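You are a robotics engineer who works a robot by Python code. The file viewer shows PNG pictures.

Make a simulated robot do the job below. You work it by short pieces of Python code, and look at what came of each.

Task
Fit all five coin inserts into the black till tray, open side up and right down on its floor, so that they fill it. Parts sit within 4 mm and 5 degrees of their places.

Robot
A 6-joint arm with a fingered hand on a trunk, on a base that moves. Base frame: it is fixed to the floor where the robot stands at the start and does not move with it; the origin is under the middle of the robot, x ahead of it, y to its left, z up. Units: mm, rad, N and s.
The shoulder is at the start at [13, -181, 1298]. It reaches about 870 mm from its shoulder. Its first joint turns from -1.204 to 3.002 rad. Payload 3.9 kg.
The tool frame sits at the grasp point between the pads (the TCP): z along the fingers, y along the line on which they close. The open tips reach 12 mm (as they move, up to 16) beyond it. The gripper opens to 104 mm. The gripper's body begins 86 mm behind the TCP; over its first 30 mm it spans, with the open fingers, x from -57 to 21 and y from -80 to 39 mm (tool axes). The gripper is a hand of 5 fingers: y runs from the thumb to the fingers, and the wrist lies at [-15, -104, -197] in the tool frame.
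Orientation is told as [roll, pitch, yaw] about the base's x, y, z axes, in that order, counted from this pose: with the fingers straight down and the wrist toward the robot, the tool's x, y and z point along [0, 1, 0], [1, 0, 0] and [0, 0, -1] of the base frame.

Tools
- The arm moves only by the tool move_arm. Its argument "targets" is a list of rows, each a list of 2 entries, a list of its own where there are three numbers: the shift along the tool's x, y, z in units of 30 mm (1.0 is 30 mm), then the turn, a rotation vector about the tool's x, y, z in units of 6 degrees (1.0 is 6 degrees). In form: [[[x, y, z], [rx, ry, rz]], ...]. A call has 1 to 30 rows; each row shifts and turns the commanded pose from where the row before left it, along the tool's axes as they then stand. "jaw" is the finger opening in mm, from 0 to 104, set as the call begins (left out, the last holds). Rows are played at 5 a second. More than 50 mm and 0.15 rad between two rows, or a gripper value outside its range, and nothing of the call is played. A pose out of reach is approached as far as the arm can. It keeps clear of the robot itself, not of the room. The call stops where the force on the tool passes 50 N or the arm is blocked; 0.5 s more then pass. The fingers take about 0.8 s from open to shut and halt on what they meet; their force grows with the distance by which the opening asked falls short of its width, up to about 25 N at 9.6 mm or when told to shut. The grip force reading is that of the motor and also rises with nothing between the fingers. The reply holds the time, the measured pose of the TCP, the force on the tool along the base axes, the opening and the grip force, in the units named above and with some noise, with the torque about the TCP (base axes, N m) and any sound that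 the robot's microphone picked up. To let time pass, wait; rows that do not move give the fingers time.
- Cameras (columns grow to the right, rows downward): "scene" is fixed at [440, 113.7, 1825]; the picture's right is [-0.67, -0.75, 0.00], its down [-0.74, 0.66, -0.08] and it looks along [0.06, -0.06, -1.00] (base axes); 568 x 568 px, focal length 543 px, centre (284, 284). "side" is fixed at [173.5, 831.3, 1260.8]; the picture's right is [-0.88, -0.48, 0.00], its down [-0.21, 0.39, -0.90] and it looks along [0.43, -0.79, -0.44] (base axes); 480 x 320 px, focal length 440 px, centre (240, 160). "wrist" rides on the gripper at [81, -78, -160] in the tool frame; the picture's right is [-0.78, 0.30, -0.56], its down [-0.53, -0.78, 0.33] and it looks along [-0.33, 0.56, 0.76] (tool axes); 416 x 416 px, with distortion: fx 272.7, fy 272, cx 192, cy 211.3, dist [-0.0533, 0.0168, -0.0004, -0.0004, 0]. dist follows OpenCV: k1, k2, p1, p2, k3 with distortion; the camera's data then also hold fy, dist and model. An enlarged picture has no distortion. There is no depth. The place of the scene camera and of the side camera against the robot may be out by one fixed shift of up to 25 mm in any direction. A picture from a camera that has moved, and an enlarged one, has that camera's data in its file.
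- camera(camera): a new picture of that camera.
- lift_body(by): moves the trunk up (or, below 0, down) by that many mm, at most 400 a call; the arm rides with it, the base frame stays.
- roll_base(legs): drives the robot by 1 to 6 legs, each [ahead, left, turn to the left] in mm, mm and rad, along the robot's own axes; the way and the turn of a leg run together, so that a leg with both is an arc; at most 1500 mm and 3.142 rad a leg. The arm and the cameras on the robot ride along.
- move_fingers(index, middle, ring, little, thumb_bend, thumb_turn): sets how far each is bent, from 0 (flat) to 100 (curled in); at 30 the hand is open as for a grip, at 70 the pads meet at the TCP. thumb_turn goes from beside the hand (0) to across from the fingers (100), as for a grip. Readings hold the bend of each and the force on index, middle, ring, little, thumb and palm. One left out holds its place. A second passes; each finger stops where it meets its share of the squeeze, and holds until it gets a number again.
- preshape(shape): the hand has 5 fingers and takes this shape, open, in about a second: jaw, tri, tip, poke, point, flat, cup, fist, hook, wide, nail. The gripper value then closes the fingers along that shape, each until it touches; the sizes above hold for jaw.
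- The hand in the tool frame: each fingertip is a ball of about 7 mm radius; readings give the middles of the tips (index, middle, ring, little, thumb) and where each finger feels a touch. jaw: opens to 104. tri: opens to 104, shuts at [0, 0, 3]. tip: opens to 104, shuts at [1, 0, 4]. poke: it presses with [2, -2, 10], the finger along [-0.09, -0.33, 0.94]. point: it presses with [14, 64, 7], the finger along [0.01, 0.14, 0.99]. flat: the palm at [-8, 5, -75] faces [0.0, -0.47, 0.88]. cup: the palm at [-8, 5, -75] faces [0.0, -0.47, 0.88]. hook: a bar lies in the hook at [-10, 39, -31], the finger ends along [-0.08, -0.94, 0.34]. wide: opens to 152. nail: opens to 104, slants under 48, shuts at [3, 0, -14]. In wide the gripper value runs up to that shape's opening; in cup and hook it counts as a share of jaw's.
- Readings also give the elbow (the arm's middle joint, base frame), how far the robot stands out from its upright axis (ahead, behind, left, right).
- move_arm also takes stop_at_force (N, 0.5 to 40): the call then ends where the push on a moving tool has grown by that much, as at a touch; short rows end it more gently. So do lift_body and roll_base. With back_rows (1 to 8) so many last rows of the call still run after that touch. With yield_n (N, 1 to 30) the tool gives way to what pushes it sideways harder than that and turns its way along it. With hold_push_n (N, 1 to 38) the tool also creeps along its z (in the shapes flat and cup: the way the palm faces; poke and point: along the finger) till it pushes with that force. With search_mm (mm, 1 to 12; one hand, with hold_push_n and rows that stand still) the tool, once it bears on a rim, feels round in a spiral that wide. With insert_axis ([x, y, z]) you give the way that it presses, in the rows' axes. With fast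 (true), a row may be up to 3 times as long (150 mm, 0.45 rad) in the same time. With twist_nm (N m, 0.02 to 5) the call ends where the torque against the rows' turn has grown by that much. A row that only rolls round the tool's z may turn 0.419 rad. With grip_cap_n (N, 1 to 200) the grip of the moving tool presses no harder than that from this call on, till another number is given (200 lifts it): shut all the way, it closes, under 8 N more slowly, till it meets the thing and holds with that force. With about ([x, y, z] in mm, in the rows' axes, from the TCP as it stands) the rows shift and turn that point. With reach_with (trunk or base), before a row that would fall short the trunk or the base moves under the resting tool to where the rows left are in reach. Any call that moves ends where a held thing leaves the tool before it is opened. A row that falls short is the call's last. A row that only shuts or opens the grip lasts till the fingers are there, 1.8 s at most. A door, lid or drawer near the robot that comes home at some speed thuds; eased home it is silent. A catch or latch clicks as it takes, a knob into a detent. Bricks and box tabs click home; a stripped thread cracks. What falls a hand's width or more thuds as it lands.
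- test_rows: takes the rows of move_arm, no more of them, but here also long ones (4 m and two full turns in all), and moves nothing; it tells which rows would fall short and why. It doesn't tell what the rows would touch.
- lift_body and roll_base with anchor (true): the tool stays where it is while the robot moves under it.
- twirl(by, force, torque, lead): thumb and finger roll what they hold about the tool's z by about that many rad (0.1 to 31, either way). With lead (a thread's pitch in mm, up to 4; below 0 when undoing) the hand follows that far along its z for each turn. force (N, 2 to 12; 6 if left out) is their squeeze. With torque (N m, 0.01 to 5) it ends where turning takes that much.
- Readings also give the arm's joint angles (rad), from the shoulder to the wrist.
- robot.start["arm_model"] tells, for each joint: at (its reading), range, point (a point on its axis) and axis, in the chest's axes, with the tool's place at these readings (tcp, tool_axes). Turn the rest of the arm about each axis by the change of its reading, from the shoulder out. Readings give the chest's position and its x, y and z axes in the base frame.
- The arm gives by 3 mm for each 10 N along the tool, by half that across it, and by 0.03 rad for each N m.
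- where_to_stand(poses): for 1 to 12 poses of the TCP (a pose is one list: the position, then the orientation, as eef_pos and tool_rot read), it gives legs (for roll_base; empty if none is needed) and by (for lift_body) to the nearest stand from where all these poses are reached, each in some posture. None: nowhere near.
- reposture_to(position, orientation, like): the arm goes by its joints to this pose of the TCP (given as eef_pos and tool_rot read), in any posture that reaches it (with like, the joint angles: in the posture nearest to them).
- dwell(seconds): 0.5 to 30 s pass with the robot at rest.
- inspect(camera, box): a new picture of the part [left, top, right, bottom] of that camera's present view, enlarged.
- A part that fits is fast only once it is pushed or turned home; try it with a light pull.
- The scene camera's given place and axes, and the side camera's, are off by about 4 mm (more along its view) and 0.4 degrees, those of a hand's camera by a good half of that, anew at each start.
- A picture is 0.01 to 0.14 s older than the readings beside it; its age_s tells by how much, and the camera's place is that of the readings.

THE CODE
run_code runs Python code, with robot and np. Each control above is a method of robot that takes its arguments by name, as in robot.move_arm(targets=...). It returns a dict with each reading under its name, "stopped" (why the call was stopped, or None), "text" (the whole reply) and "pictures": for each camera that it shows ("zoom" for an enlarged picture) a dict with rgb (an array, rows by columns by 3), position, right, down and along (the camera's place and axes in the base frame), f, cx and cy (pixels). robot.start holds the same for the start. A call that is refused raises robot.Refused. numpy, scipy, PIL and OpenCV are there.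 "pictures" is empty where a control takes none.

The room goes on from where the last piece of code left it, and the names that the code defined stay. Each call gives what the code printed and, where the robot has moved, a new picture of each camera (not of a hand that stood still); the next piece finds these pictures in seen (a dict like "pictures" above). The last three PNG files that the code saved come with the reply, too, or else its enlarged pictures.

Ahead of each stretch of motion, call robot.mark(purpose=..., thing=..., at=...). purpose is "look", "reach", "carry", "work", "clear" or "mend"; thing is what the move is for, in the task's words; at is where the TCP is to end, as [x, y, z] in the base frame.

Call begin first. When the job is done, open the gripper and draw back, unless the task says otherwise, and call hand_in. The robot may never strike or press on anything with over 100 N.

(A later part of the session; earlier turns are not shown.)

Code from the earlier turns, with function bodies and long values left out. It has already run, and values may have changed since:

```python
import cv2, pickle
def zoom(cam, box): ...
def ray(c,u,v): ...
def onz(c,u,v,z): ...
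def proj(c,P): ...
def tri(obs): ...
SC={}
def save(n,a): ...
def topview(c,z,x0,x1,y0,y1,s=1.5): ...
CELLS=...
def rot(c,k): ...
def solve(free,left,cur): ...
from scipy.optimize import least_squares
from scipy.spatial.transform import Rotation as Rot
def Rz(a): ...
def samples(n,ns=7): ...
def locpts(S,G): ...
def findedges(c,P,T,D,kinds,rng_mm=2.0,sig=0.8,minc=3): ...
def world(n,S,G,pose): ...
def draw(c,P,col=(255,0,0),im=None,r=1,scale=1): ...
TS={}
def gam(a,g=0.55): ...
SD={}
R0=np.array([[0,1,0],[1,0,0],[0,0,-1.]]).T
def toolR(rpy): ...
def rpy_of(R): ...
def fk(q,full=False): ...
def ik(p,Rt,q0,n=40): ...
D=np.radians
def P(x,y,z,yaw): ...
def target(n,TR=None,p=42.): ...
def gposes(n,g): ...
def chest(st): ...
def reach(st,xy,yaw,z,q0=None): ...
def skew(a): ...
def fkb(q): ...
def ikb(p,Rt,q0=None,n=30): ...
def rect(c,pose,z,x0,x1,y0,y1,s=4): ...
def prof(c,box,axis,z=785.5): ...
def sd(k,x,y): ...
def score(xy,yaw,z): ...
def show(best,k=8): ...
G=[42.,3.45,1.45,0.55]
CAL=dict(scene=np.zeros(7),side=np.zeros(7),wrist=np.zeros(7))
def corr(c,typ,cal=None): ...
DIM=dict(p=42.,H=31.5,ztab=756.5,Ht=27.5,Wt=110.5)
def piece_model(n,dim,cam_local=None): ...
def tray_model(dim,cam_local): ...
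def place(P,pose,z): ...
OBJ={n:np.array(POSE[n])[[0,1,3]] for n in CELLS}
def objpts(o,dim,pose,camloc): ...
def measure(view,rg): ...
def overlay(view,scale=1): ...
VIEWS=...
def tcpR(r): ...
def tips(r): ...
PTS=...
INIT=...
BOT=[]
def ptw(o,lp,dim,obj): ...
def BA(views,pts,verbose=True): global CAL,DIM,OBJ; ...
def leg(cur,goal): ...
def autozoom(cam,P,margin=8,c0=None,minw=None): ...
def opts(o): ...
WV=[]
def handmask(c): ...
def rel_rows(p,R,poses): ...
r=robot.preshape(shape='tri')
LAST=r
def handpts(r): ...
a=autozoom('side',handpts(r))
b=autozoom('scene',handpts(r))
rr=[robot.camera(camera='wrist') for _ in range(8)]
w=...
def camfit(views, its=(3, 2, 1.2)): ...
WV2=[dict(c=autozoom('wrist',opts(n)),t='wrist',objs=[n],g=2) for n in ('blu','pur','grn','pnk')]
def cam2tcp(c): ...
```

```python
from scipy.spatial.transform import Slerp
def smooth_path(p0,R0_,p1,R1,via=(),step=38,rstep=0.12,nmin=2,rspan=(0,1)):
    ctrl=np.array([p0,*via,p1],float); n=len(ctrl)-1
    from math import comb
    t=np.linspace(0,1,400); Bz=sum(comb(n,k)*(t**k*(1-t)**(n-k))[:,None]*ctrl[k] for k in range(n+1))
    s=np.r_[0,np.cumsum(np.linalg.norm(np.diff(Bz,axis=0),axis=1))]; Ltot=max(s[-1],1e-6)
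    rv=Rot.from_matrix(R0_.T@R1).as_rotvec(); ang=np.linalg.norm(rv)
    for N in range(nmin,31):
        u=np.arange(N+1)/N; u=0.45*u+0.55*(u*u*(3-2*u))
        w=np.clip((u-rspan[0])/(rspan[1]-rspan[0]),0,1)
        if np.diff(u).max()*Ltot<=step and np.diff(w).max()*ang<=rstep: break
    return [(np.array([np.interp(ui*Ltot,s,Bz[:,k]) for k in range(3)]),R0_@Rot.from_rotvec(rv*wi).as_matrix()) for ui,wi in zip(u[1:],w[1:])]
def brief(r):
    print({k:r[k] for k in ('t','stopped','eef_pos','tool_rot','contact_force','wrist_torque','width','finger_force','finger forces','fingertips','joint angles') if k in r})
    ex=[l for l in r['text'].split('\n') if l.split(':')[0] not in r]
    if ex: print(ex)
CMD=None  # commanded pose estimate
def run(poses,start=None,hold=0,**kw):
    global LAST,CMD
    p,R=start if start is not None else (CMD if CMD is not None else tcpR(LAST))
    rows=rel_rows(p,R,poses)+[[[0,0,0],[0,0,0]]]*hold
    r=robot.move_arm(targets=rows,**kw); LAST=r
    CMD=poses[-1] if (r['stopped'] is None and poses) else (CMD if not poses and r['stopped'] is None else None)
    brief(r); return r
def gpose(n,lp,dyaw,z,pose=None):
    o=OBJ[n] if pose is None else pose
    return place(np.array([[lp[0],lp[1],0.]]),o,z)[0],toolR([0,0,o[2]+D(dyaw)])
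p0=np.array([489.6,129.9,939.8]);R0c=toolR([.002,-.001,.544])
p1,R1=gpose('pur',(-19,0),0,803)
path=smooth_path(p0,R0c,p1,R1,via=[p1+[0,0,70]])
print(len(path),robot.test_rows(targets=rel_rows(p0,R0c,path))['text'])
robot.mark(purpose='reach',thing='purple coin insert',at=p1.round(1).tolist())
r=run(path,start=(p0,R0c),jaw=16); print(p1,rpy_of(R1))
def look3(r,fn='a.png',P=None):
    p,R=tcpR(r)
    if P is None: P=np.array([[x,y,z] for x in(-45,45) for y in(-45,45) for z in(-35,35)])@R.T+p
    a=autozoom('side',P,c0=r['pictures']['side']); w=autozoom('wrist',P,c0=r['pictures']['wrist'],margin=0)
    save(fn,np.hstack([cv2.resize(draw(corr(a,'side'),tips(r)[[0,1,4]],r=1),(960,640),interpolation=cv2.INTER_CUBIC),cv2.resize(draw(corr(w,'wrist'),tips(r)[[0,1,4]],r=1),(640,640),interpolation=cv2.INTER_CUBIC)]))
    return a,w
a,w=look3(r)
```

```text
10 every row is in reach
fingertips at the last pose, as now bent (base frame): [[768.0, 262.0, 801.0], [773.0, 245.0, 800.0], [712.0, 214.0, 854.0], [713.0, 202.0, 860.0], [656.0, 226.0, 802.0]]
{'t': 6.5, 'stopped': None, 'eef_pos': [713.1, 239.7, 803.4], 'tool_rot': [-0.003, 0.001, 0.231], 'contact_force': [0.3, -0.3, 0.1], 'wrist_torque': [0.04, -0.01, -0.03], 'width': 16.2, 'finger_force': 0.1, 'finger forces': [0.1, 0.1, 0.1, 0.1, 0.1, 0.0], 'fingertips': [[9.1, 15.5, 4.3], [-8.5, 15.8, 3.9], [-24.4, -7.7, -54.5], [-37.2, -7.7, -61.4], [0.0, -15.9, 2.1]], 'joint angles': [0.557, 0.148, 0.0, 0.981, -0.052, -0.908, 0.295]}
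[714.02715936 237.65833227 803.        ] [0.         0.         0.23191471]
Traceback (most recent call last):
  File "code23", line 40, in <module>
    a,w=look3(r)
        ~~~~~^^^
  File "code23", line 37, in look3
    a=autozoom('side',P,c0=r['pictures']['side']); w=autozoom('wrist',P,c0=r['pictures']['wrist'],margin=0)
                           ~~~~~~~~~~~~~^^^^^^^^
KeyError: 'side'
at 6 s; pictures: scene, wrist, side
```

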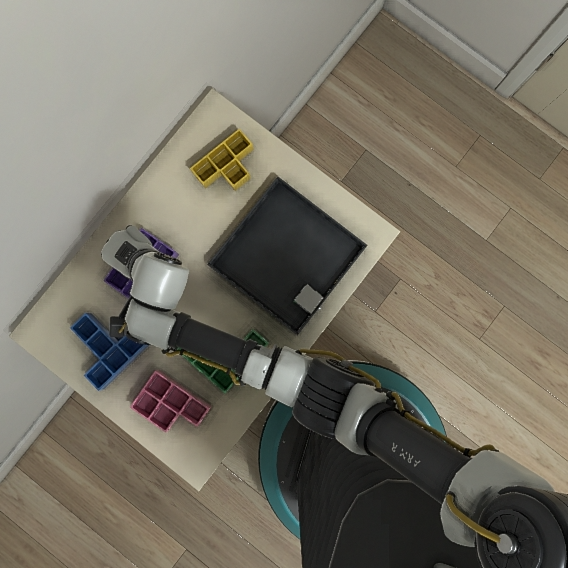

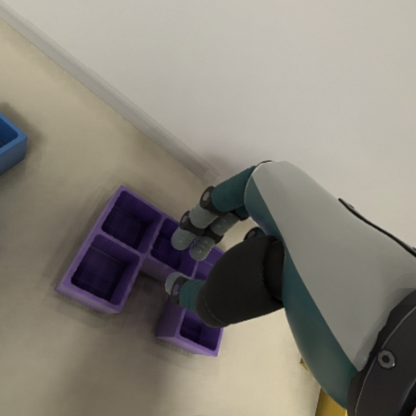

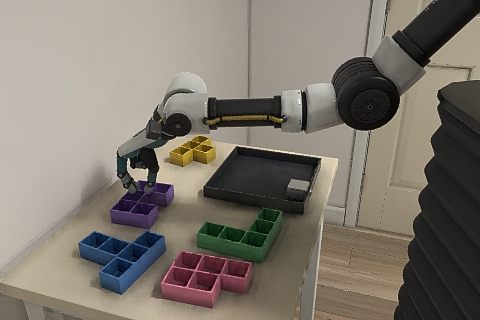

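```python
def fresh(cam): return robot.camera(camera='wrist')['pictures']['wrist'] if cam=='wrist' else robot.start['pictures'][cam]
def az(cam,P,margin=8): return autozoom(cam,P,margin,c0=fresh(cam))
def look3(r,fn='a.png',P=None):
    p,R=tcpR(r)
    if P is None: P=np.array([[x,y,z] for x in(-45,45) for y in(-45,45) for z in(-35,35)])@R.T+p
    a=az('side',P); w=az('wrist',P,0)
    save(fn,np.hstack([cv2.resize(draw(corr(a,'side'),tips(r)[[0,1,4]],r=1),(960,640),interpolation=cv2.INTER_CUBIC),cv2.resize(draw(corr(w,'wrist'),tips(r)[[0,1,4]],r=1),(640,640),interpolation=cv2.INTER_CUBIC)]))
    return a,w
HUE={}
for n in CELLS:
    for t,c in (('scene',SC[n]),('side',SD[n])):
        uv=proj(corr(c,t),opts(n)).astype(int); hs_=cv2.cvtColor(c['rgb'],cv2.COLOR_RGB2HSV)[uv[:,1],uv[:,0]]
        HUE[n,t]=np.median(hs_,0)
for v in WV:
    n=v['objs'][0]; uv=np.clip(proj(corr(v['c'],'wrist'),opts(n)).astype(int),0,415); HUE[n,'wrist']=np.median(cv2.cvtColor(v['c']['rgb'],cv2.COLOR_RGB2HSV)[uv[:,1],uv[:,0]],0)
HUE['yel','wrist']=HUE['yel','scene']
print(HUE)
def colormask(c,n,t):
    h=cv2.cvtColor(cv2.GaussianBlur(c['rgb'],(0,0),1),cv2.COLOR_RGB2HSV).astype(float); H0=HUE[n,t]
    dh=np.abs((h[...,0]-H0[0]+90)%180-90)
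    m=(dh<(7 if n in('blu','yel') else 12))&(h[...,1]>H0[1]*.5)&(h[...,2]>12)
    return cv2.morphologyEx(m.astype(np.uint8),cv2.MORPH_CLOSE,np.ones((3,3),np.uint8))
def mkview(c,t,n,**k):
    m=cv2.erode(colormask(c,n[:3],t),np.ones((3,3),np.uint8))
    return dict(c=c,t=t,objs=[n],mask=m==0,**k)
a,w=look3(LAST)
V3=[mkview(az('wrist',opts('pur')),'wrist','pur',g=3)]
x,m=camfit(V3); print(x[:3].round(2),np.degrees(x[3:]).round(2),m)
for v in WV2+V3: measure(v,2.5)
BA(VIEWS+WV+WV2+V3,PTS+INIT[:5]+BOT[:4])
save('b.png',overlay(V3[0],2))
```

```text
{('yel', 'scene'): array([ 24., 169., 160.]), ('yel', 'side'): array([ 22., 161., 182.]), ('pur', 'scene'): array([131., 104., 114.]), ('pur', 'side'): array([133. , 107.5, 143. ]), ('blu', 'scene'): array([106., 138., 150.]), ('blu', 'side'): array([106. , 129. , 163.5]), ('grn', 'scene'): array([ 67., 113., 111.]), ('grn', 'side'): array([ 67., 114., 122.]), ('pnk', 'scene'): array([172., 103., 156.]), ('pnk', 'side'): array([173. , 111.5, 174. ]), ('blu', 'wrist'): array([107. , 131. , 109.5]), ('pur', 'wrist'): array([133. ,  92.5, 105. ]), ('grn', 'wrist'): array([ 64. , 109. ,  75.5]), ('pnk', 'wrist'): array([173. , 126.5, 108. ]), ('yel', 'wrist'): array([ 24., 169., 160.])}
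[ 1.37 -0.76  0.84] [0.19 0.31 0.02] 0.19309139154639354
med [('sc', 80, 0.22), ('sc', 98, 0.34), ('sc', 100, 0.29), ('sc', 100, 0.33), ('sc', 100, 0.3), ('sc', 11, 0.22), ('sc', 24, 0.13), ('sc', 21, 0.12), ('sc', 11, 0.11), ('si', 80, 0.13), ('si', 100, 0.2), ('si', 100, 0.21), ('si', 100, 0.15), ('si', 100, 0.23), ('si', 15, 0.14), ('si', 0, None), ('si', 17, 0.05), ('si', 0, None), ('wr', 100, 0.24), ('wr', 87, 0.3), ('wr', 90, 0.14), ('wr', 43, 0.26), ('wr', 97, 0.25), ('wr', 87, 0.34), ('wr', 88, 0.22), ('wr', 42, 0.27), ('wr', 66, 0.21)]
pts [[1.0, 0.0], [0.4, -1.7], [0.7, 1.1], [0.9, -0.3], [1.2, 0.8], [-0.4, 0.4], [1.1, -1.0], [-0.7, 0.1], [-0.2, -0.1], [0.6, 0.3], [0.7, 1.0], [-0.5, -0.6], [1.3, 0.1]]
scene [8.6  3.83 5.5 ] [ 0.059 -0.296  0.173] 0.0025
side [9.63 1.78 3.1 ] [-0.343  0.095  0.07 ] 0.0004
wrist [1.82 0.02 0.18] [-0.051  0.039  0.131] 0.0031
{'p': 42.02, 'H': 31.21, 'ztab': 751.2, 'Ht': 25.91, 'Wt': 110.94}
{'yel': [768.86, -21.18, -2.26], 'pur': [731.76, 243.11, 13.35], 'blu': [607.57, 388.86, 2.67], 'grn': [444.07, 258.27, 6.97], 'pnk': [475.73, 350.38, 13.85], 'tray': [539.03, 12.43, 10.0]}
dv [[0.07, -0.06, 0.22, 0.04, -0.0, -0.06], [-0.31, 0.02, -0.37, -0.02, -0.08, 0.06], [0.16, -0.01, 0.08, 0.01, 0.02, -0.01]]
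sd ztab 0.88 obj [0.774 0.907 0.002]
at 6 s; pictures: a.png, b.png
```

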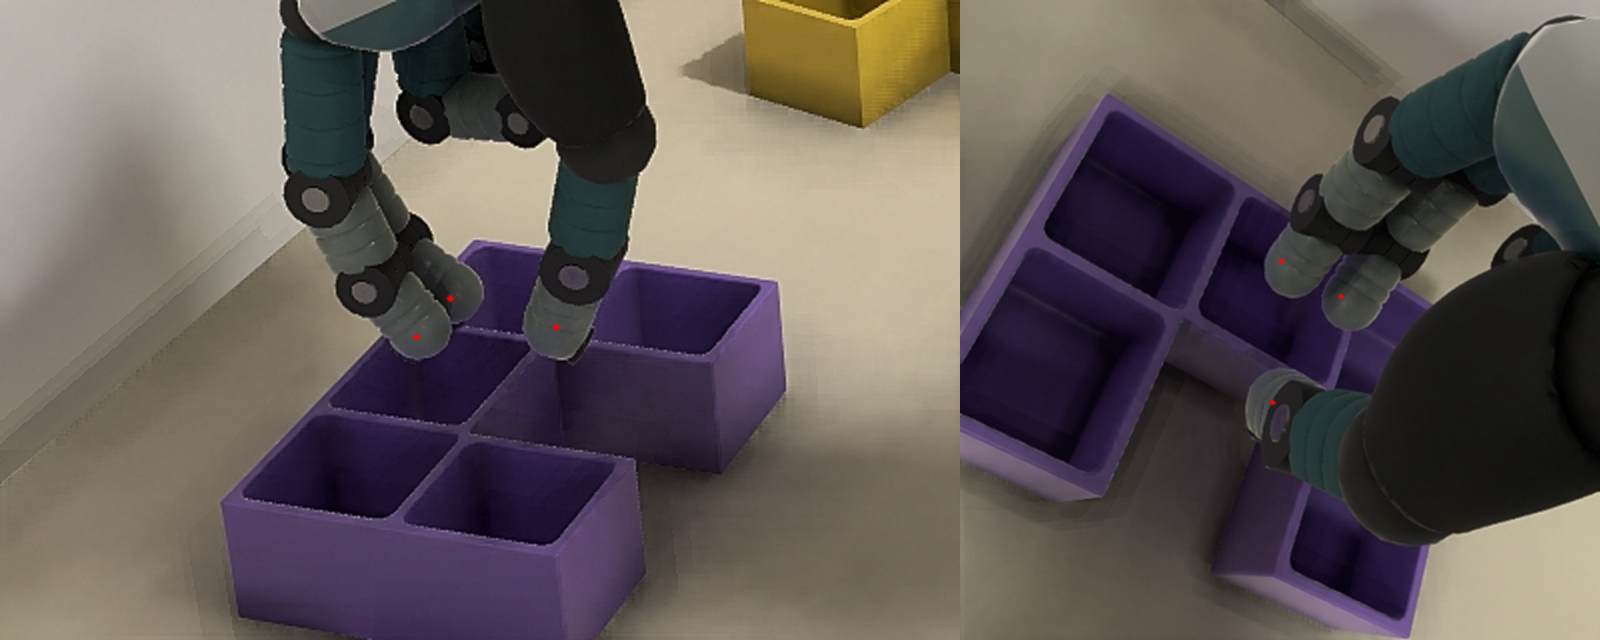

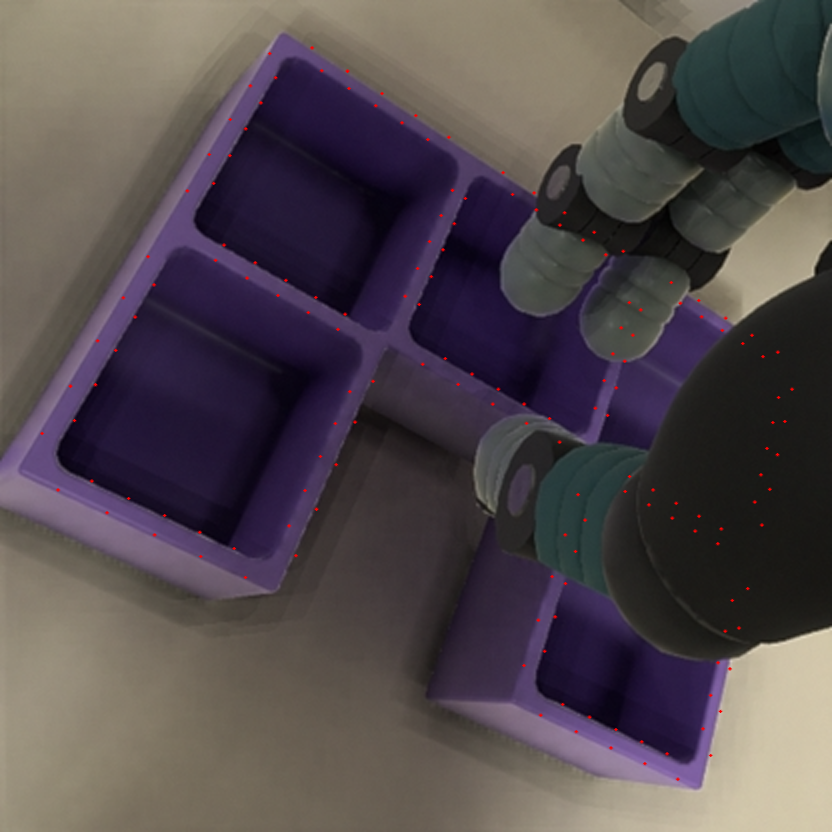

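```python
MO=[]
def addmount(r_,c):
    p,R=tcpR(r_); MO.append(np.r_[R.T@(c['position']-p),Rot.from_matrix(R.T@cam2tcp(c)).as_rotvec()])
for r_,c in ((robot.start,robot.start['pictures']['wrist']),(dict(eef_pos=[488.3,131.0,939.6],tool_rot=[.002,-.001,.544]),WV[0]['c']),(dict(eef_pos=[490.8,129.2,940.2],tool_rot=[.002,-.001,.544]),WV2[0]['c']),(LAST,w)): addmount(r_,c)
print(np.round(MO,4))
def mount():
    m=np.mean(MO,0); return np.clip(m[:3],[80.5,-78.5,-160.5],[81.5,-77.5,-159.5]),Rot.from_rotvec(m[3:]).as_matrix()
def tcp_from_cam(c):
    mp,mR=mount(); Rc=cam2tcp(c); U,_,Vt=np.linalg.svd(Rc); R=U@Vt@mR.T; return c['position']-R@mp,R
p,R=tcp_from_cam(w); print(p,rpy_of(R))
T3=np.array(LAST['fingertips'])@R.T+p
print(proj(corr(w,'wrist'),T3[[0,1,4]])*640/416+[960,0]); print(proj(w,T3[[0,1,4]])*640/416+[960,0]); print(proj(corr(a,'side'),T3[[0,1,4]])*2)
wz=az('wrist',T3[[0,1,4]],20); sz=az('side',T3[[0,1,4]],5)
def balls(c,T,scale):
    im=cv2.resize(c['rgb'],None,fx=scale,fy=scale,interpolation=cv2.INTER_CUBIC)
    for P in T:
        u,v=proj(c,P)[0]*scale; rad=c['f']*7/np.linalg.norm(P-c['position'])*scale
        cv2.circle(im,(int(u*16),int(v*16)),int(rad*16),(255,0,0),1,cv2.LINE_AA,4)
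    return im
save('a.png',balls(corr(wz,'wrist'),T3[[0,1,4]],2)); save('b.png',balls(corr(sz,'side'),T3[[0,1,4]],2.5))
```

```text
[[  81.7981  -77.2582 -160.2141   -0.6752    0.6702    2.5056]
 [  80.3958  -77.1568 -160.0168   -0.6728    0.672     2.5075]
 [  81.3056  -77.8918 -159.1157   -0.6732    0.6718    2.5049]
 [  80.1718  -76.6254 -159.2647   -0.6736    0.6709    2.5082]]
[713.9802038  239.12436268 802.94851703] [-0.0024126   0.00121923  0.22959719]
[[1287.12965215  263.22979245]
 [1346.36149445  298.19594778]
 [1279.06994955  403.34748847]]
[[1295.42199509  263.63346606]
 [1354.12559181  298.61084126]
 [1287.75152383  403.21302968]]
[[416.76664837 335.91060713]
 [450.68327613 297.4258708 ]
 [556.35662341 326.45494056]]
at 6 s; pictures: a.png, b.png
```

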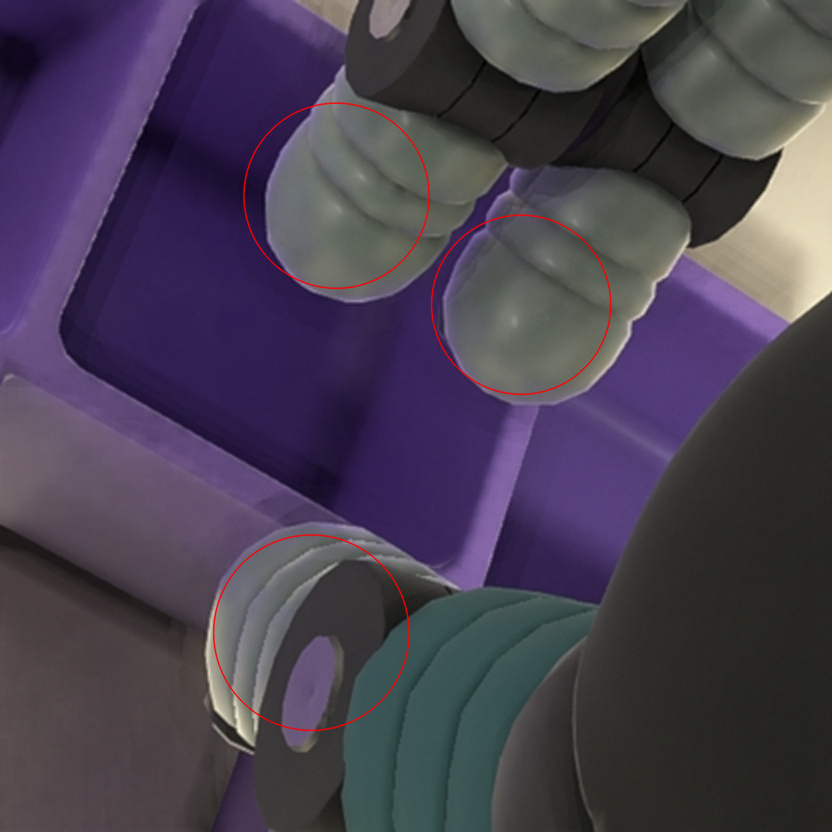

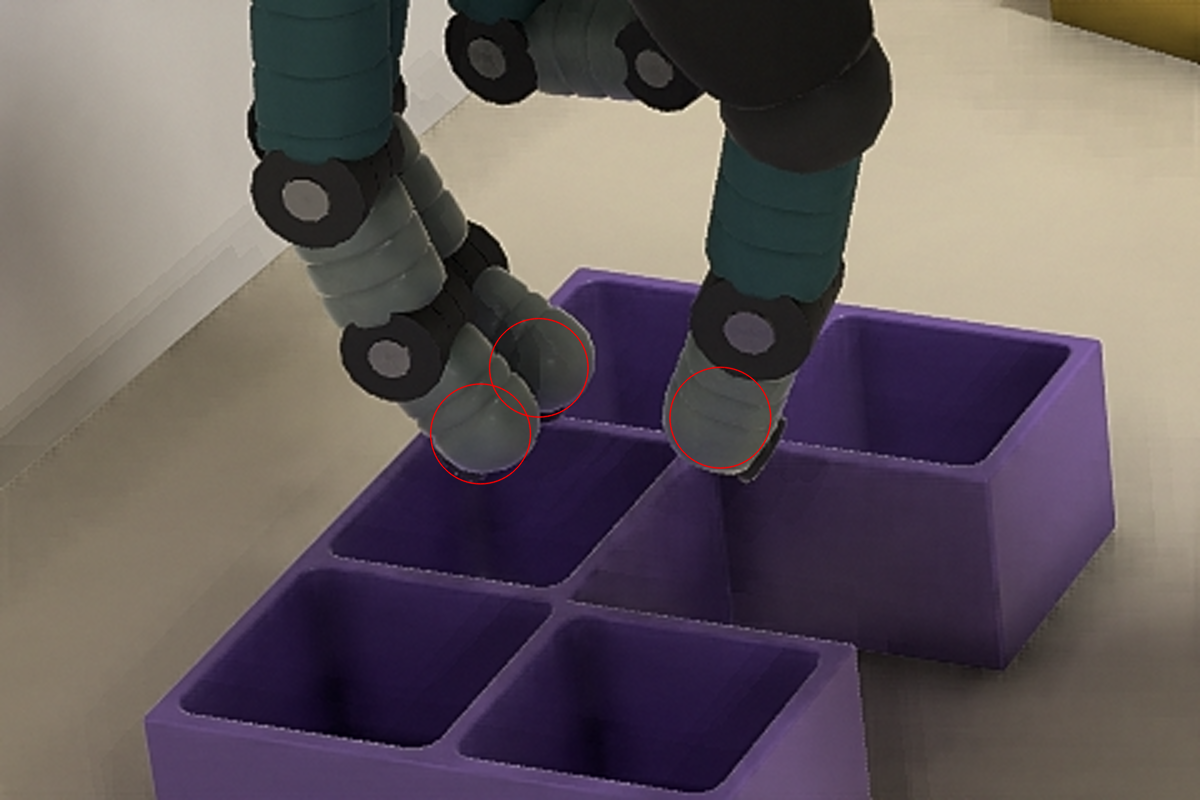

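```python
PTS+=[(wz,'wrist',None,T3[0],(358/2,209/2),5),(wz,'wrist',None,T3[1],(534/2,315/2),5),(wz,'wrist',None,T3[4],(308/2,628/2),7),
      (sz,'side',None,T3[0],(488/2.5,422/2.5),2),(sz,'side',None,T3[1],(544/2.5,362/2.5),2),(sz,'side',None,T3[4],(718/2.5,420/2.5),2)]
ALLW=WV+WV2+V3
BA(VIEWS+ALLW,PTS+INIT[:5]+BOT[:4])
ZR=DIM['ztab']+DIM['H']
cur=tcp_from_cam(w)
p1,R1=gpose('pur',(-19.3,-0.2),0,ZR-6.5); print(cur[0],p1)
robot.mark(purpose='reach',thing='purple coin insert',at=p1.round(1).tolist())
r=run(smooth_path(*cur,p1,R1,via=[p1+[0,0,15]],step=8),start=cur,jaw=11,stop_at_force=6)
if r['stopped'] is None:
    r=run([],hold=1,jaw=0)
a,w=look3(LAST)
```

```text
med [('sc', 80, 0.22), ('sc', 98, 0.34), ('sc', 100, 0.3), ('sc', 100, 0.35), ('sc', 100, 0.3), ('sc', 11, 0.23), ('sc', 24, 0.13), ('sc', 21, 0.12), ('sc', 11, 0.11), ('si', 80, 0.12), ('si', 100, 0.2), ('si', 100, 0.2), ('si', 100, 0.15), ('si', 100, 0.24), ('si', 15, 0.15), ('si', 0, None), ('si', 17, 0.05), ('si', 0, None), ('wr', 100, 0.23), ('wr', 87, 0.3), ('wr', 90, 0.14), ('wr', 43, 0.26), ('wr', 97, 0.25), ('wr', 87, 0.34), ('wr', 88, 0.22), ('wr', 42, 0.28), ('wr', 66, 0.21)]
pts [[1.3, -0.3], [0.7, -2.1], [0.7, 0.9], [0.9, -0.4], [-1.2, -0.6], [-0.4, -0.4], [1.0, 0.8], [-0.8, 1.4], [-0.4, 0.2], [1.1, -1.4], [1.3, 1.0], [-0.4, 0.5], [1.2, -0.9], [-0.7, 0.2], [-0.2, 0.0], [0.6, 0.2], [0.7, 0.9], [-0.5, -0.7], [1.3, 0.1]]
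scene [7.73 4.59 4.86] [ 0.063 -0.276  0.15 ] 0.0027
side [9.68 2.29 2.25] [-0.341  0.075  0.062] 0.0001
wrist [ 1.04 -0.55 -0.13] [-0.047  0.044  0.115] 0.0036
{'p': 42.03, 'H': 31.21, 'ztab': 751.07, 'Ht': 25.91, 'Wt': 111.0}
{'yel': [768.83, -20.27, -2.24], 'pur': [731.6, 244.12, 13.37], 'blu': [607.3, 389.87, 2.7], 'grn': [443.78, 259.19, 6.99], 'pnk': [475.42, 351.34, 13.87], 'tray': [538.89, 13.24, 10.02]}
dv [[0.11, -0.08, 0.21, 0.06, 0.0, -0.06], [-0.28, -0.0, -0.38, -0.01, -0.07, 0.06], [0.11, -0.0, 0.05, 0.01, 0.01, -0.01]]
sd ztab 0.58 obj [0.477 0.575 0.002]
[713.9802038  239.12436268 802.94851703] [712.87191683 239.46212881 775.78716335]
{'t': 8.1, 'stopped': None, 'eef_pos': [713.2, 240.0, 776.9], 'tool_rot': [0.003, 0.0, 0.235], 'contact_force': [-0.2, 0.2, 0.4], 'wrist_torque': [-0.03, -0.02, -0.03], 'width': 8.7, 'finger_force': 0.0, 'finger forces': [0.0, 0.0, 0.1, 0.0, 0.1, 0.1], 'fingertips': [[8.8, 11.8, 4.9], [-9.2, 12.8, 3.7], [-25.3, -6.7, -55.1], [-37.2, -7.7, -61.4], [0.5, -12.9, 3.4]], 'joint angles': [0.574, 0.143, 0.0, 0.864, -0.058, -0.805, 0.297]}
{'t': 9.2, 'stopped': None, 'eef_pos': [713.2, 240.0, 776.9], 'tool_rot': [0.003, 0.0, 0.235], 'contact_force': [-0.4, -0.2, -0.5], 'wrist_torque': [0.03, -0.02, -0.01], 'width': 0.3, 'finger_force': 25.0, 'finger forces': [13.0, 10.9, 0.1, 0.1, 24.0, 0.1], 'fingertips': [[9.5, 5.1, 4.4], [-8.8, 4.5, 4.6], [-25.2, -6.8, -60.3], [-35.8, -8.3, -65.2], [0.2, -7.8, 3.3]], 'joint angles': [0.572, 0.143, 0.0, 0.864, -0.058, -0.805, 0.297]}
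at 9 s; pictures: scene, wrist, side, a.png
```

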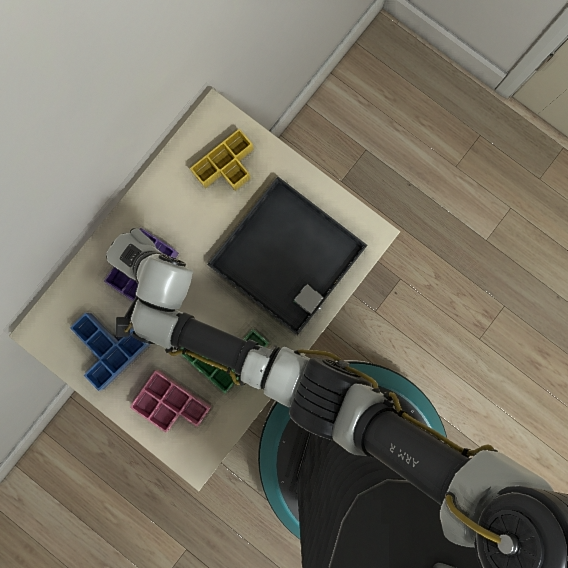

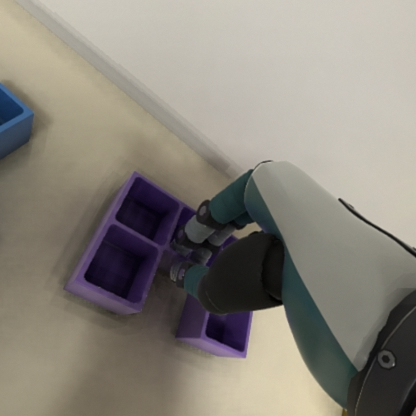

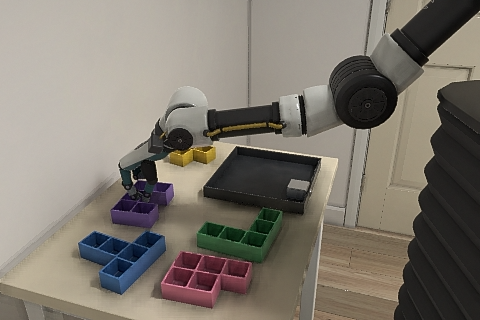

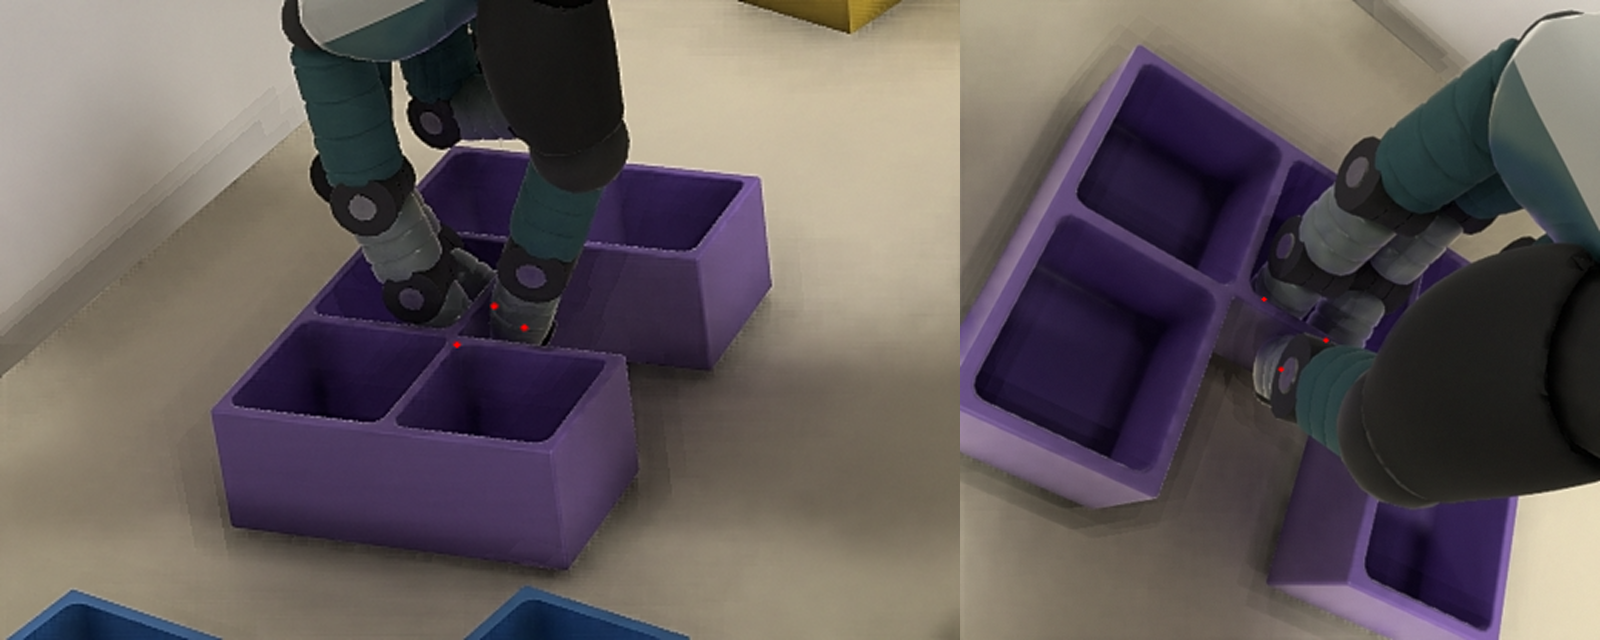

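```python
SMF={n:samples(n,7) for n in CELLS}
def model6(n):
    S=SMF[n]; P,T,Dn=locpts(S,[DIM['p']]+G[1:]); k=S[:,5]<2
    return P[k],T[k],Dn[k],S[k,5]
def track(n,p,R,cams=('scene','side','wrist'),rgs=(4,2.5,1.5,1),fn=None,views=None,level=False,verbose=True,wsig=(.5,.0015)):
    P,T,Dn,K=model6(n)
    if views is None:
        views=[]
        for t in cams:
            c=az(t,P@R.T+p,10 if t!='wrist' else 14); views.append((t,corr(c,t),cv2.erode(colormask(c,n,t),np.ones((3,3),np.uint8))))
    x=np.zeros(12)
    def adj(c,y):
        c=dict(c); Q=Rot.from_rotvec(y[3:]).as_matrix(); c.update(position=c['position']+y[:3],right=Q@c['right'],down=Q@c['down'],along=Q@c['along']); return c
    def pose(x): return p+x[:3],Rot.from_rotvec(x[3:6]).as_matrix()@R
    for rg in rgs:
        pp,RR=pose(x); obs=[]
        for t,c,m in views:
            cc=adj(c,x[6:]) if t=='wrist' else c
            e,nn,ok,sc,st=findedges(cc,P@RR.T+pp,T@RR.T,Dn@RR.T,K,rg,minc=1.5)
            uv=np.clip(e.astype(int),0,np.array(m.shape[::-1])-1); ok&=m[uv[:,1],uv[:,0]]>0
            obs.append((t,c,e,nn,ok))
        def f(x,split=False):
            pp,RR=pose(x); W=P@RR.T+pp
            out=[((proj(adj(c,x[6:]) if t=='wrist' else c,W[ok])-e[ok])*nn[ok]).sum(1) for t,c,e,nn,ok in obs]
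            if split: return out
            r=np.concatenate(out); r=np.sign(r)*np.sqrt(2*.16*np.log1p(r*r/.16/2)*2)
            return np.r_[r,x[6:9]/wsig[0],x[9:]/wsig[1],x[:3]/30,x[3:6]/.5]
        s=least_squares(f,x,x_scale='jac'); x=s.x
    pp,RR=pose(x)
    if verbose: print(n,'pos',pp.round(2),'rpy deg',Rot.from_matrix(RR).as_euler('xyz',degrees=True).round(2),[(o[0],len(a),float(np.median(np.abs(a)).round(2)) if len(a) else None) for o,a in zip(obs,f(x,True))],'dcam',x[6:9].round(2),np.degrees(x[9:]).round(2))
    if fn:
        ims=[]
        for t,c,e,nn,ok in obs:
            cc=adj(c,x[6:]) if t=='wrist' else c; s_=640/c['rgb'].shape[0]
            im=draw(cc,(P@RR.T+pp)[ok],scale=s_); ims.append(im[:640])
        h=min(i.shape[0] for i in ims); save(fn,np.hstack([i[:h] for i in ims]))
    wc=[c for t,c,m in views if t=='wrist']
    track.wcam=adj(wc[0],x[6:]) if wc else None; track.views=views
    return pp,RR
def uncorr_tcp(cc):
    # TCP pose from a corrected wrist camera
    k=CAL['wrist']; Rc=cam2tcp(cc)@Rot.from_rotvec(k[3:6]).as_matrix().T
    return tcp_from_cam(dict(position=cc['position']-Rc@k[:3],right=Rc[:,0],down=Rc[:,1],along=Rc[:,2]))
def grip_rel(pp,RR):
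    p,R=uncorr_tcp(track.wcam); rel=(R.T@(pp-p),R.T@RR)
    print('tcp',p.round(2),np.degrees(rpy_of(R)).round(2),'in hand',rel[0].round(2),Rot.from_matrix(R0@rel[1]).as_euler('xyz',degrees=True).round(2)); return (p,R),rel
def objpose(n): return np.r_[OBJ[n][:2],DIM['ztab']+DIM['H']],Rz(OBJ[n][2])
pp,RR=track('pur',*objpose('pur')); cur,rel=grip_rel(pp,RR)
p1=cur[0]+[0,0,45]
robot.mark(purpose='carry',thing='purple coin insert',at=p1.round(1).tolist())
r=run(smooth_path(*cur,p1,cur[1],step=15),start=cur)
p,R=tcp_from_cam(fresh('wrist'))
pp,RR=track('pur',p+R@rel[0],R@rel[1],fn='a.png'); cur,rel=grip_rel(pp,RR)
```

```text
pur pos [731.85 244.37 782.84] rpy deg [-0.07  0.99 14.84] [('scene', 51, 0.24), ('side', 101, 0.19), ('wrist', 88, 0.25)] dcam [ 1.38  0.12 -0.95] [ 0.08 -0.03  0.05]
tcp [713.89 239.77 776.63] [ 0.26 -0.07 13.55] in hand [ 0.29 18.54 -6.19] [-0.33  1.07  1.28]
{'t': 10.3, 'stopped': None, 'eef_pos': [711.7, 237.9, 821.6], 'tool_rot': [0.003, 0.0, 0.235], 'contact_force': [0.0, -0.4, -0.4], 'wrist_torque': [0.01, -0.02, -0.02], 'width': 0.3, 'finger_force': 25.3, 'finger forces': [11.7, 11.1, 0.0, 0.1, 22.7, 0.0], 'fingertips': [[7.0, 5.1, 4.4], [-9.8, 5.0, 4.3], [-25.0, -4.2, -66.2], [-36.6, -6.7, -70.6], [-1.2, -7.3, 3.3]], 'joint angles': [0.543, 0.157, 0.0, 1.065, -0.035, -0.974, 0.283]}
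pur pos [732.09 243.35 825.49] rpy deg [-1.48  6.   16.01] [('scene', 48, 0.49), ('side', 93, 0.26), ('wrist', 81, 0.25)] dcam [ 1.23 -0.73 -0.71] [-0.   -0.04  0.08]
tcp [713.55 238.62 821.35] [ 0.11 -0.05 13.51] in hand [ 0.28 19.14 -4.12] [-1.58  6.05  2.49]
at 10 s; pictures: scene, wrist, side
```

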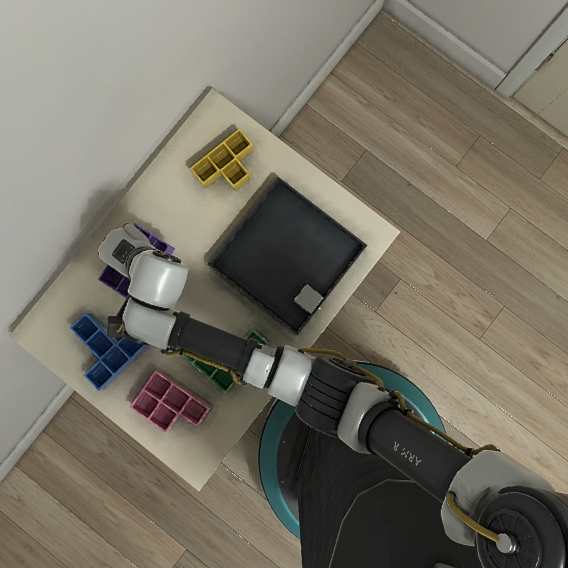

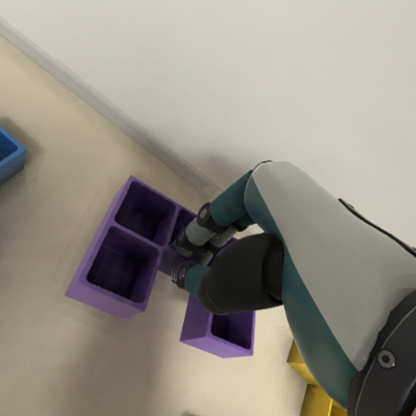

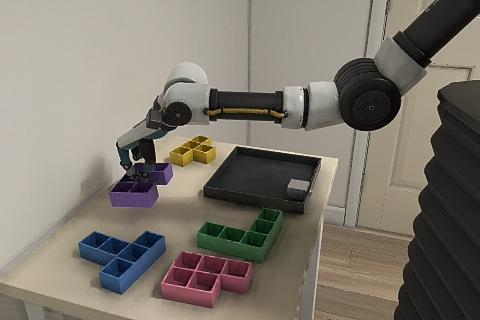

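```python
TR=OBJ['tray'].copy()
def trayprof(TSx,z):
    cs={k:corr(c,'scene') for k,c in TSx.items()}
    F=lambda L,lo=2.5:[p for p in L if abs(p[1])>lo]
    print('far L',F(prof(cs['FL'],(103,113,60,90),1,z))); print('far R',F(prof(cs['FR'],(103,113,-90,-60),1,z)))
    print('near L',F(prof(cs['NL'],(-113,-103,70,95),1,z))); print('near R',F(prof(cs['NR'],(-113,-103,-90,-60),1,z)))
    print('left F',F(prof(cs['FL'],(60,90,103,113),0,z))); print('left N',F(prof(cs['NL'],(-90,-60,103,113),0,z)))
    print('right F',F(prof(cs['FR'],(60,90,-113,-103),0,z))); print('right N',F(prof(cs['NR'],(-90,-60,-113,-103),0,z)))
    print('lock x',F(prof(cs['NL'],(-113,-55,32,52),1,z))); print('lock y',F(prof(cs['NL'],(-95,-75,12,72),0,z)))
trayprof(TS,777.5)
# heights from the side camera: tray corners and lock top
for k,lp,b in [('tFL',(110.5,110.5),(101,761)),('tNL',(-110.5,110.5),(1190,822)),('tFR',(110.5,-110.5),(234,115)),('tNR',(-110.5,-110.5),(1273,177)),('tNL',(-65,23),(1074,603)),('tNL',(-65,61),(1036,686))]:
    c,u,v=sd(k,*b); c=corr(c,'side'); s=least_squares(lambda h:proj(c,place(np.array([[*lp,0.]]),TR,h[0]))[0]-[u,v],[780.]); print(k,lp,s.x.round(1),s.fun.round(1))
pp,RR=track('pur',pp,RR,fn='t1.png'); cur,rel=grip_rel(pp,RR)
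```

```text
far L [(110.96, -3.8), (109.74, 2.7), (107.19, 3.8), (106.44, -6.6)]
far R [(110.96, -3.5), (106.7, -3.4), (103.9, -3.5)]
near L [(-105.52, 17.7), (-106.27, -9.4), (-107.76, 9.9), (-110.99, 14.9)]
near R [(-104.73, -3.1), (-105.57, 16.9), (-106.31, -9.0), (-107.93, 5.7), (-111.01, 4.0)]
left F [(110.2, -25.6), (106.87, -6.8), (105.18, -7.9)]
left N [(110.24, -24.5), (106.95, -8.8), (105.21, -7.6)]
right F [(-104.68, 3.4), (-107.81, 4.3), (-110.94, 6.9), (-112.08, 3.5)]
right N [(-104.6, 3.9), (-107.73, 4.6), (-110.91, 8.8), (-112.0, 3.2)]
lock x [(-63.07, -2.8), (-63.95, 18.3), (-65.52, 12.6), (-104.04, 18.7), (-104.74, -43.3), (-106.09, -12.6), (-107.71, 10.5), (-111.04, 29.6)]
lock y [(62.11, 5.0), (60.5, 16.3), (22.46, -13.1), (21.03, -19.0), (20.17, 2.9)]
tFL (110.5, 110.5) [779.2] [-2.2  0.1]
tNL (-110.5, 110.5) [780.8] [-0.6 -0. ]
tFR (110.5, -110.5) [778.2] [ 0.2 -0. ]
tNR (-110.5, -110.5) [778.5] [0.3 0. ]
tNL (-65, 23) [782.6] [0.8 0. ]
tNL (-65, 61) [780.] [2.6 0.1]
pur pos [732.08 243.34 825.48] rpy deg [-1.5   6.01 15.98] [('scene', 48, 0.56), ('side', 91, 0.27), ('wrist', 81, 0.22)] dcam [ 1.23 -0.73 -0.72] [-0.   -0.03  0.07]
tcp [713.53 238.6  821.33] [ 0.11 -0.05 13.5 ] in hand [ 0.29 19.15 -4.13] [-1.61  6.06  2.47]
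at 10 s; pictures: none, as the robot has not moved
```

```python
TR=np.r_[TR[:2]+Rz(TR[2])[:2,:2]@[-0.53,-0.3],TR[2]-D(.04)]
BIAS=dict(pur=(.4,-.4),pnk=(.4,.4),blu=(-.4,.2),grn=(-.4,-.2),yel=(0,0))
def goal(n,z,off=(0,0)):
    t=target(n,TR,DIM['p']); xy=t[:2]+Rz(TR[2])[:2,:2]@(np.array(BIAS[n])+off); return np.r_[xy,z],Rz(t[2])
def hand_for(pg,Rg,rel):
    R=Rg@rel[1].T; return pg-R@rel[0],R
def err(n,pp,RR):
    pg,Rg=goal(n,pp[2]); P=np.array([[c[0],c[1],0] for c in CELLS[n]])*DIM['p']; P[:,2]=-DIM['H']
    Q=Rz(TR[2]).T
    e=((P@RR.T+pp)-(P@Rg.T+pg))@Q.T
    print('err tray-frame mean',e.mean(0)[:2].round(2),'rot deg',np.degrees(Q@Rot.from_matrix(RR@Rg.T).as_rotvec()).round(2),'top z',(pp[2]+e[:,2].mean()).round(2),'worst xy',np.abs(e[:,:2]).max(0).round(2),'z spread',np.ptp(e[:,2]).round(2)); return e
p1,R1=hand_for(*goal('pur',818),rel)
path=smooth_path(*cur,p1,R1,via=[cur[0]+[-30,-80,12],p1+[10,30,25]],step=36)
print(len(path),robot.test_rows(targets=rel_rows(*cur,path))['text'])
robot.mark(purpose='carry',thing='purple coin insert',at=(p1-[0,0,32]).round(1).tolist())
r=run(path,start=cur)
p,R=tcp_from_cam(fresh('wrist'))
pp,RR=track('pur',p+R@rel[0],R@rel[1],fn='t2.png'); cur,rel=grip_rel(pp,RR); e=err('pur',pp,RR)
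```

```text
10 every row is in reach
fingertips at the last pose, as now bent (base frame): [[614.0, -7.0, 808.0], [616.0, -24.0, 808.0], [602.0, -43.0, 877.0], [601.0, -56.0, 881.0], [603.0, -17.0, 808.0]]
{'t': 13.3, 'stopped': None, 'eef_pos': [608.1, -15.5, 813.1], 'tool_rot': [0.038, -0.106, 0.125], 'contact_force': [-0.5, -0.8, 0.5], 'wrist_torque': [-0.01, 0.0, 0.01], 'width': 0.3, 'finger_force': 24.8, 'finger forces': [0.0, 0.0, 0.0, 0.0, 0.0, 0.0], 'fingertips': [[7.2, 4.0, 3.5], [-9.7, 0.9, 2.0], [-25.0, -4.2, -66.2], [-36.6, -6.7, -70.6], [-1.5, 0.2, 1.1]], 'joint angles': [-0.325, 0.798, 0.0, 1.677, 0.272, -0.677, 0.799]}
pur pos [627.04 -12.4  818.93] rpy deg [ 0.17 -0.01  9.96] [('scene', 0, None), ('side', 0, None), ('wrist', 0, None)] dcam [0. 0. 0.] [0. 0. 0.]
tcp [608.6  -14.9  812.82] [ 2.05 -5.99  7.29] in hand [ 0.29 19.15 -4.13] [-1.61  6.06  2.47]
err tray-frame mean [-1.56  2.29] rot deg [ 0.17 -0.01 -0.02] top z 818.93 worst xy [1.57 2.3 ] z spread 0.26
at 13 s; pictures: scene, wrist, side
```

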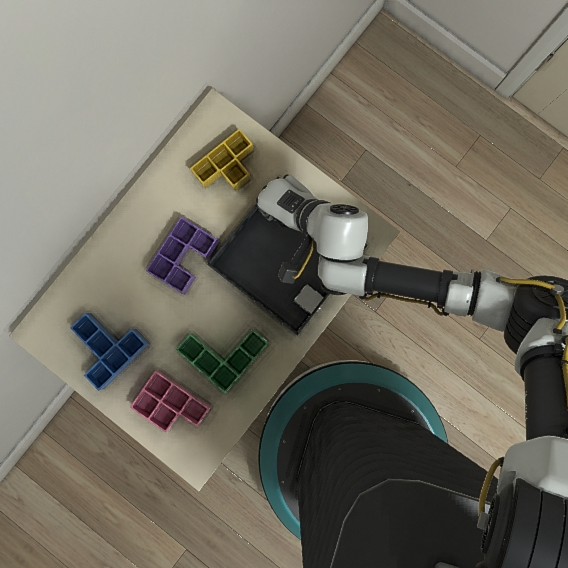

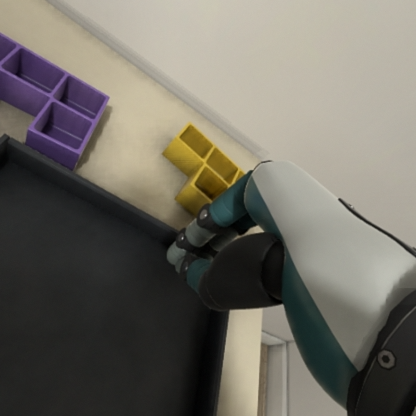

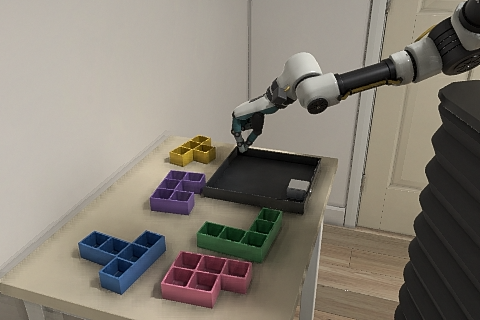

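View /workdir/runs/start0/t2.png

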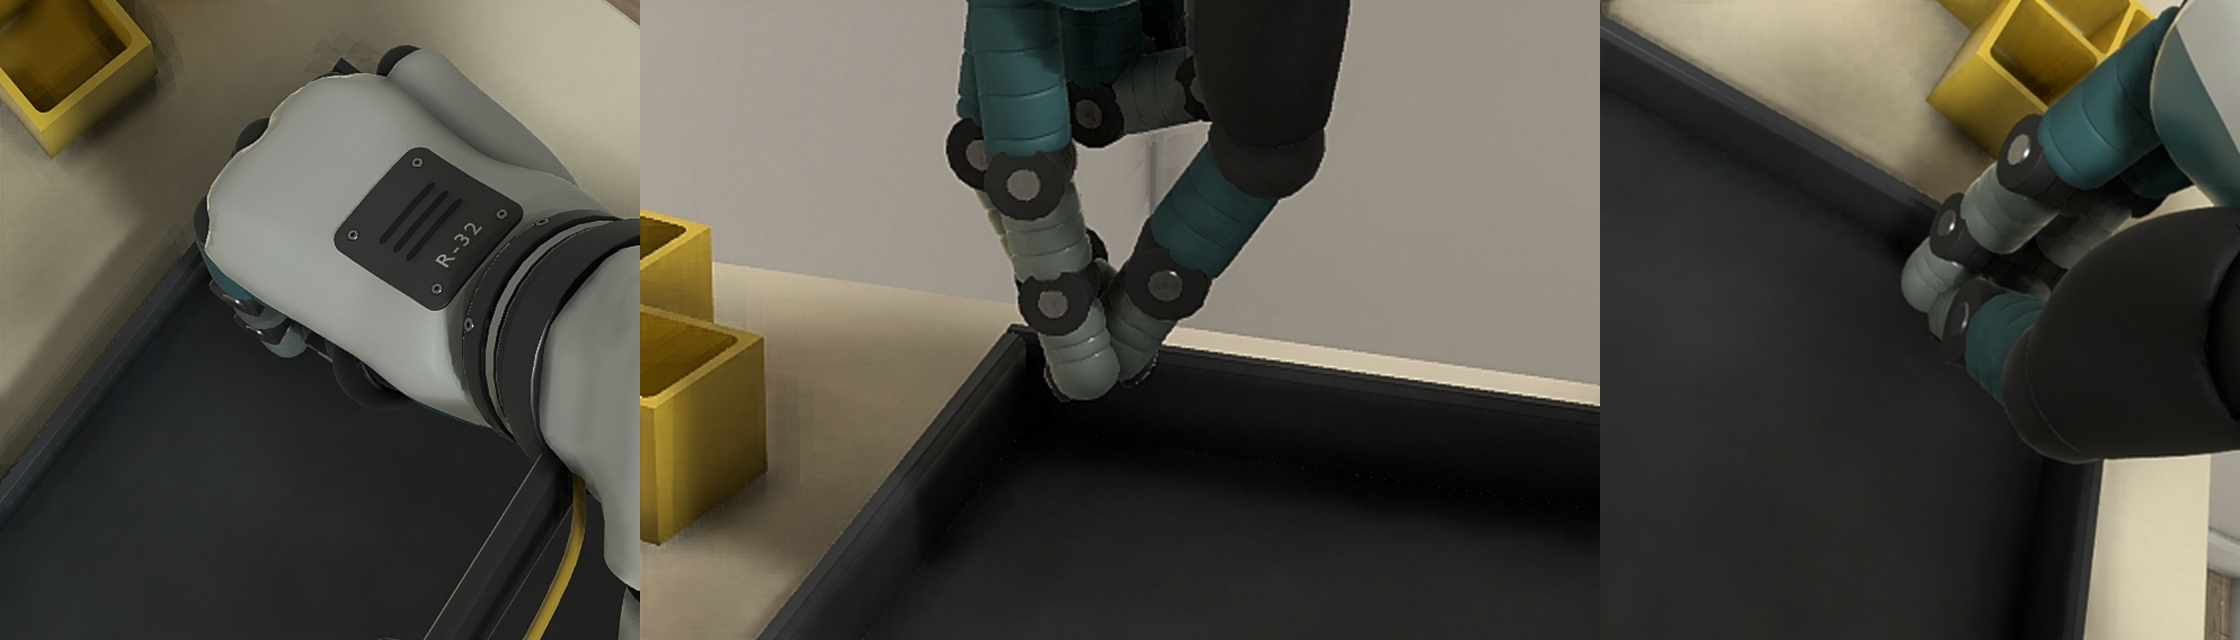

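```python
print(LAST['text'])
c0=corr(seen['scene'],'scene')
A_=onz(c0,146,270,782);B_=onz(c0,181,214,782); print(A_,B_)
ang=np.arctan2(*(A_-B_)[[1,0]])-np.pi/2; ctr=(A_+B_)/2-Rz(ang)@[20.5,0,0]
pp,RR=track('pur',ctr,Rz(ang),rgs=(6,4,2.5,1.5,1),fn='t3.png')
TS2={k:zoom('scene',[u-47,v-47,u+47,v+47]) for k,(u,v) in dict(FL=(230,262),FR=(280,200),NR=(345,246),NL=(297,310)).items()}
trayprof(TS2,778.5)
Q=Rz(TR[2]).T
for lp in [(-62.5,-62.5),(-62.5,-21.5),(-62.5,21.5),(-62.5,62.5)]: print(lp,(Q@(RR@[*lp,0]+pp-[*TR[:2],0])).round(1))
print([np.round(q[0],0).tolist() for q in path])
s_=zoom('side',[130,150,250,230]); save('t4.png',cv2.resize(s_['rgb'],None,fx=2,fy=2,interpolation=cv2.INTER_CUBIC))
```

```text
t: 13.3
eef_pos: [608.1, -15.5, 813.1]
tool_rot: [0.038, -0.106, 0.125]
contact_force: [-0.5, -0.8, 0.5]
wrist_torque: [-0.01, 0.0, 0.01]
width: 0.3
finger_force: 24.8
shape: tri
bend: [70.0, 72.0, 100.0, 100.0, 75.0, 100.0]
finger forces: [0.0, 0.0, 0.0, 0.0, 0.0, 0.0]
fingertips: [[7.2, 4.0, 3.5], [-9.7, 0.9, 2.0], [-25.0, -4.2, -66.2], [-36.6, -6.7, -70.6], [-1.5, 0.2, 1.1]]
joint angles: [-0.325, 0.798, 0.0, 1.677, 0.272, -0.677, 0.799]
elbow: [203.8, -161.8, 1072.4]
joints allow a turn about the tool's z of: [2.967, -2.793]
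trunk travel left (down, up): [-400.0, 57.0]
robot x, y, heading: [12.3, 217.3, 0.542]
stands out: [423.0, 316.0, 287.0, 569.0]
chest position: [-3.8, 196.2, 1297.2]
chest axes: [[0.8555, 0.5176, -0.0094], [-0.5176, 0.8556, 0.0038], [0.01, 0.0016, 0.9999]]
[697.96907526 234.84317922 782.        ] [735.35722351 113.24434255 782.        ]
pur pos [694.75 170.94 782.13] rpy deg [ 0.01 -0.08 16.05] [('scene', 125, 0.29), ('side', 140, 0.15), ('wrist', 92, 0.24)] dcam [ 0.21 -0.62 -0.09] [-0.03 -0.07 -0.06]
far L [(110.31, 10.3), (107.49, 4.1), (106.73, -7.0)]
far R []
near L [(-104.21, -3.1), (-105.03, 20.5), (-105.77, -11.2), (-107.33, 6.3), (-110.5, 12.7)]
near R []
left F [(110.54, -16.1), (107.22, -6.9), (105.53, -7.1)]
left N [(111.48, -3.4), (110.28, -4.3), (107.25, -5.6), (105.39, -5.5)]
right F [(-105.02, 7.0), (-112.58, -3.7)]
right N []
lock x [(-62.6, -3.1), (-63.47, 21.6), (-64.9, 9.6), (-103.57, 9.1), (-104.24, -14.6), (-105.63, -30.7), (-107.17, 10.1), (-110.49, 33.9)]
lock y [(63.43, 8.3), (62.44, 8.8), (60.84, 11.8), (22.73, -7.4), (21.35, -24.0), (20.45, 3.1)]
(-62.5, -62.5) [125.8  59.8 782. ]
(-62.5, -21.5) [121.5 100.6 782. ]
(-62.5, 21.5) [116.9 143.4 782. ]
(-62.5, 62.5) [112.6 184.1 782. ]
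[[708.0, 223.0, 823.0], [699.0, 201.0, 826.0], [688.0, 173.0, 828.0], [675.0, 142.0, 830.0], [662.0, 110.0, 831.0], [648.0, 77.0, 830.0], [636.0, 46.0, 828.0], [624.0, 19.0, 825.0], [616.0, -3.0, 819.0], [611.0, -17.0, 812.0]]
at 13 s; pictures: t4.png
```

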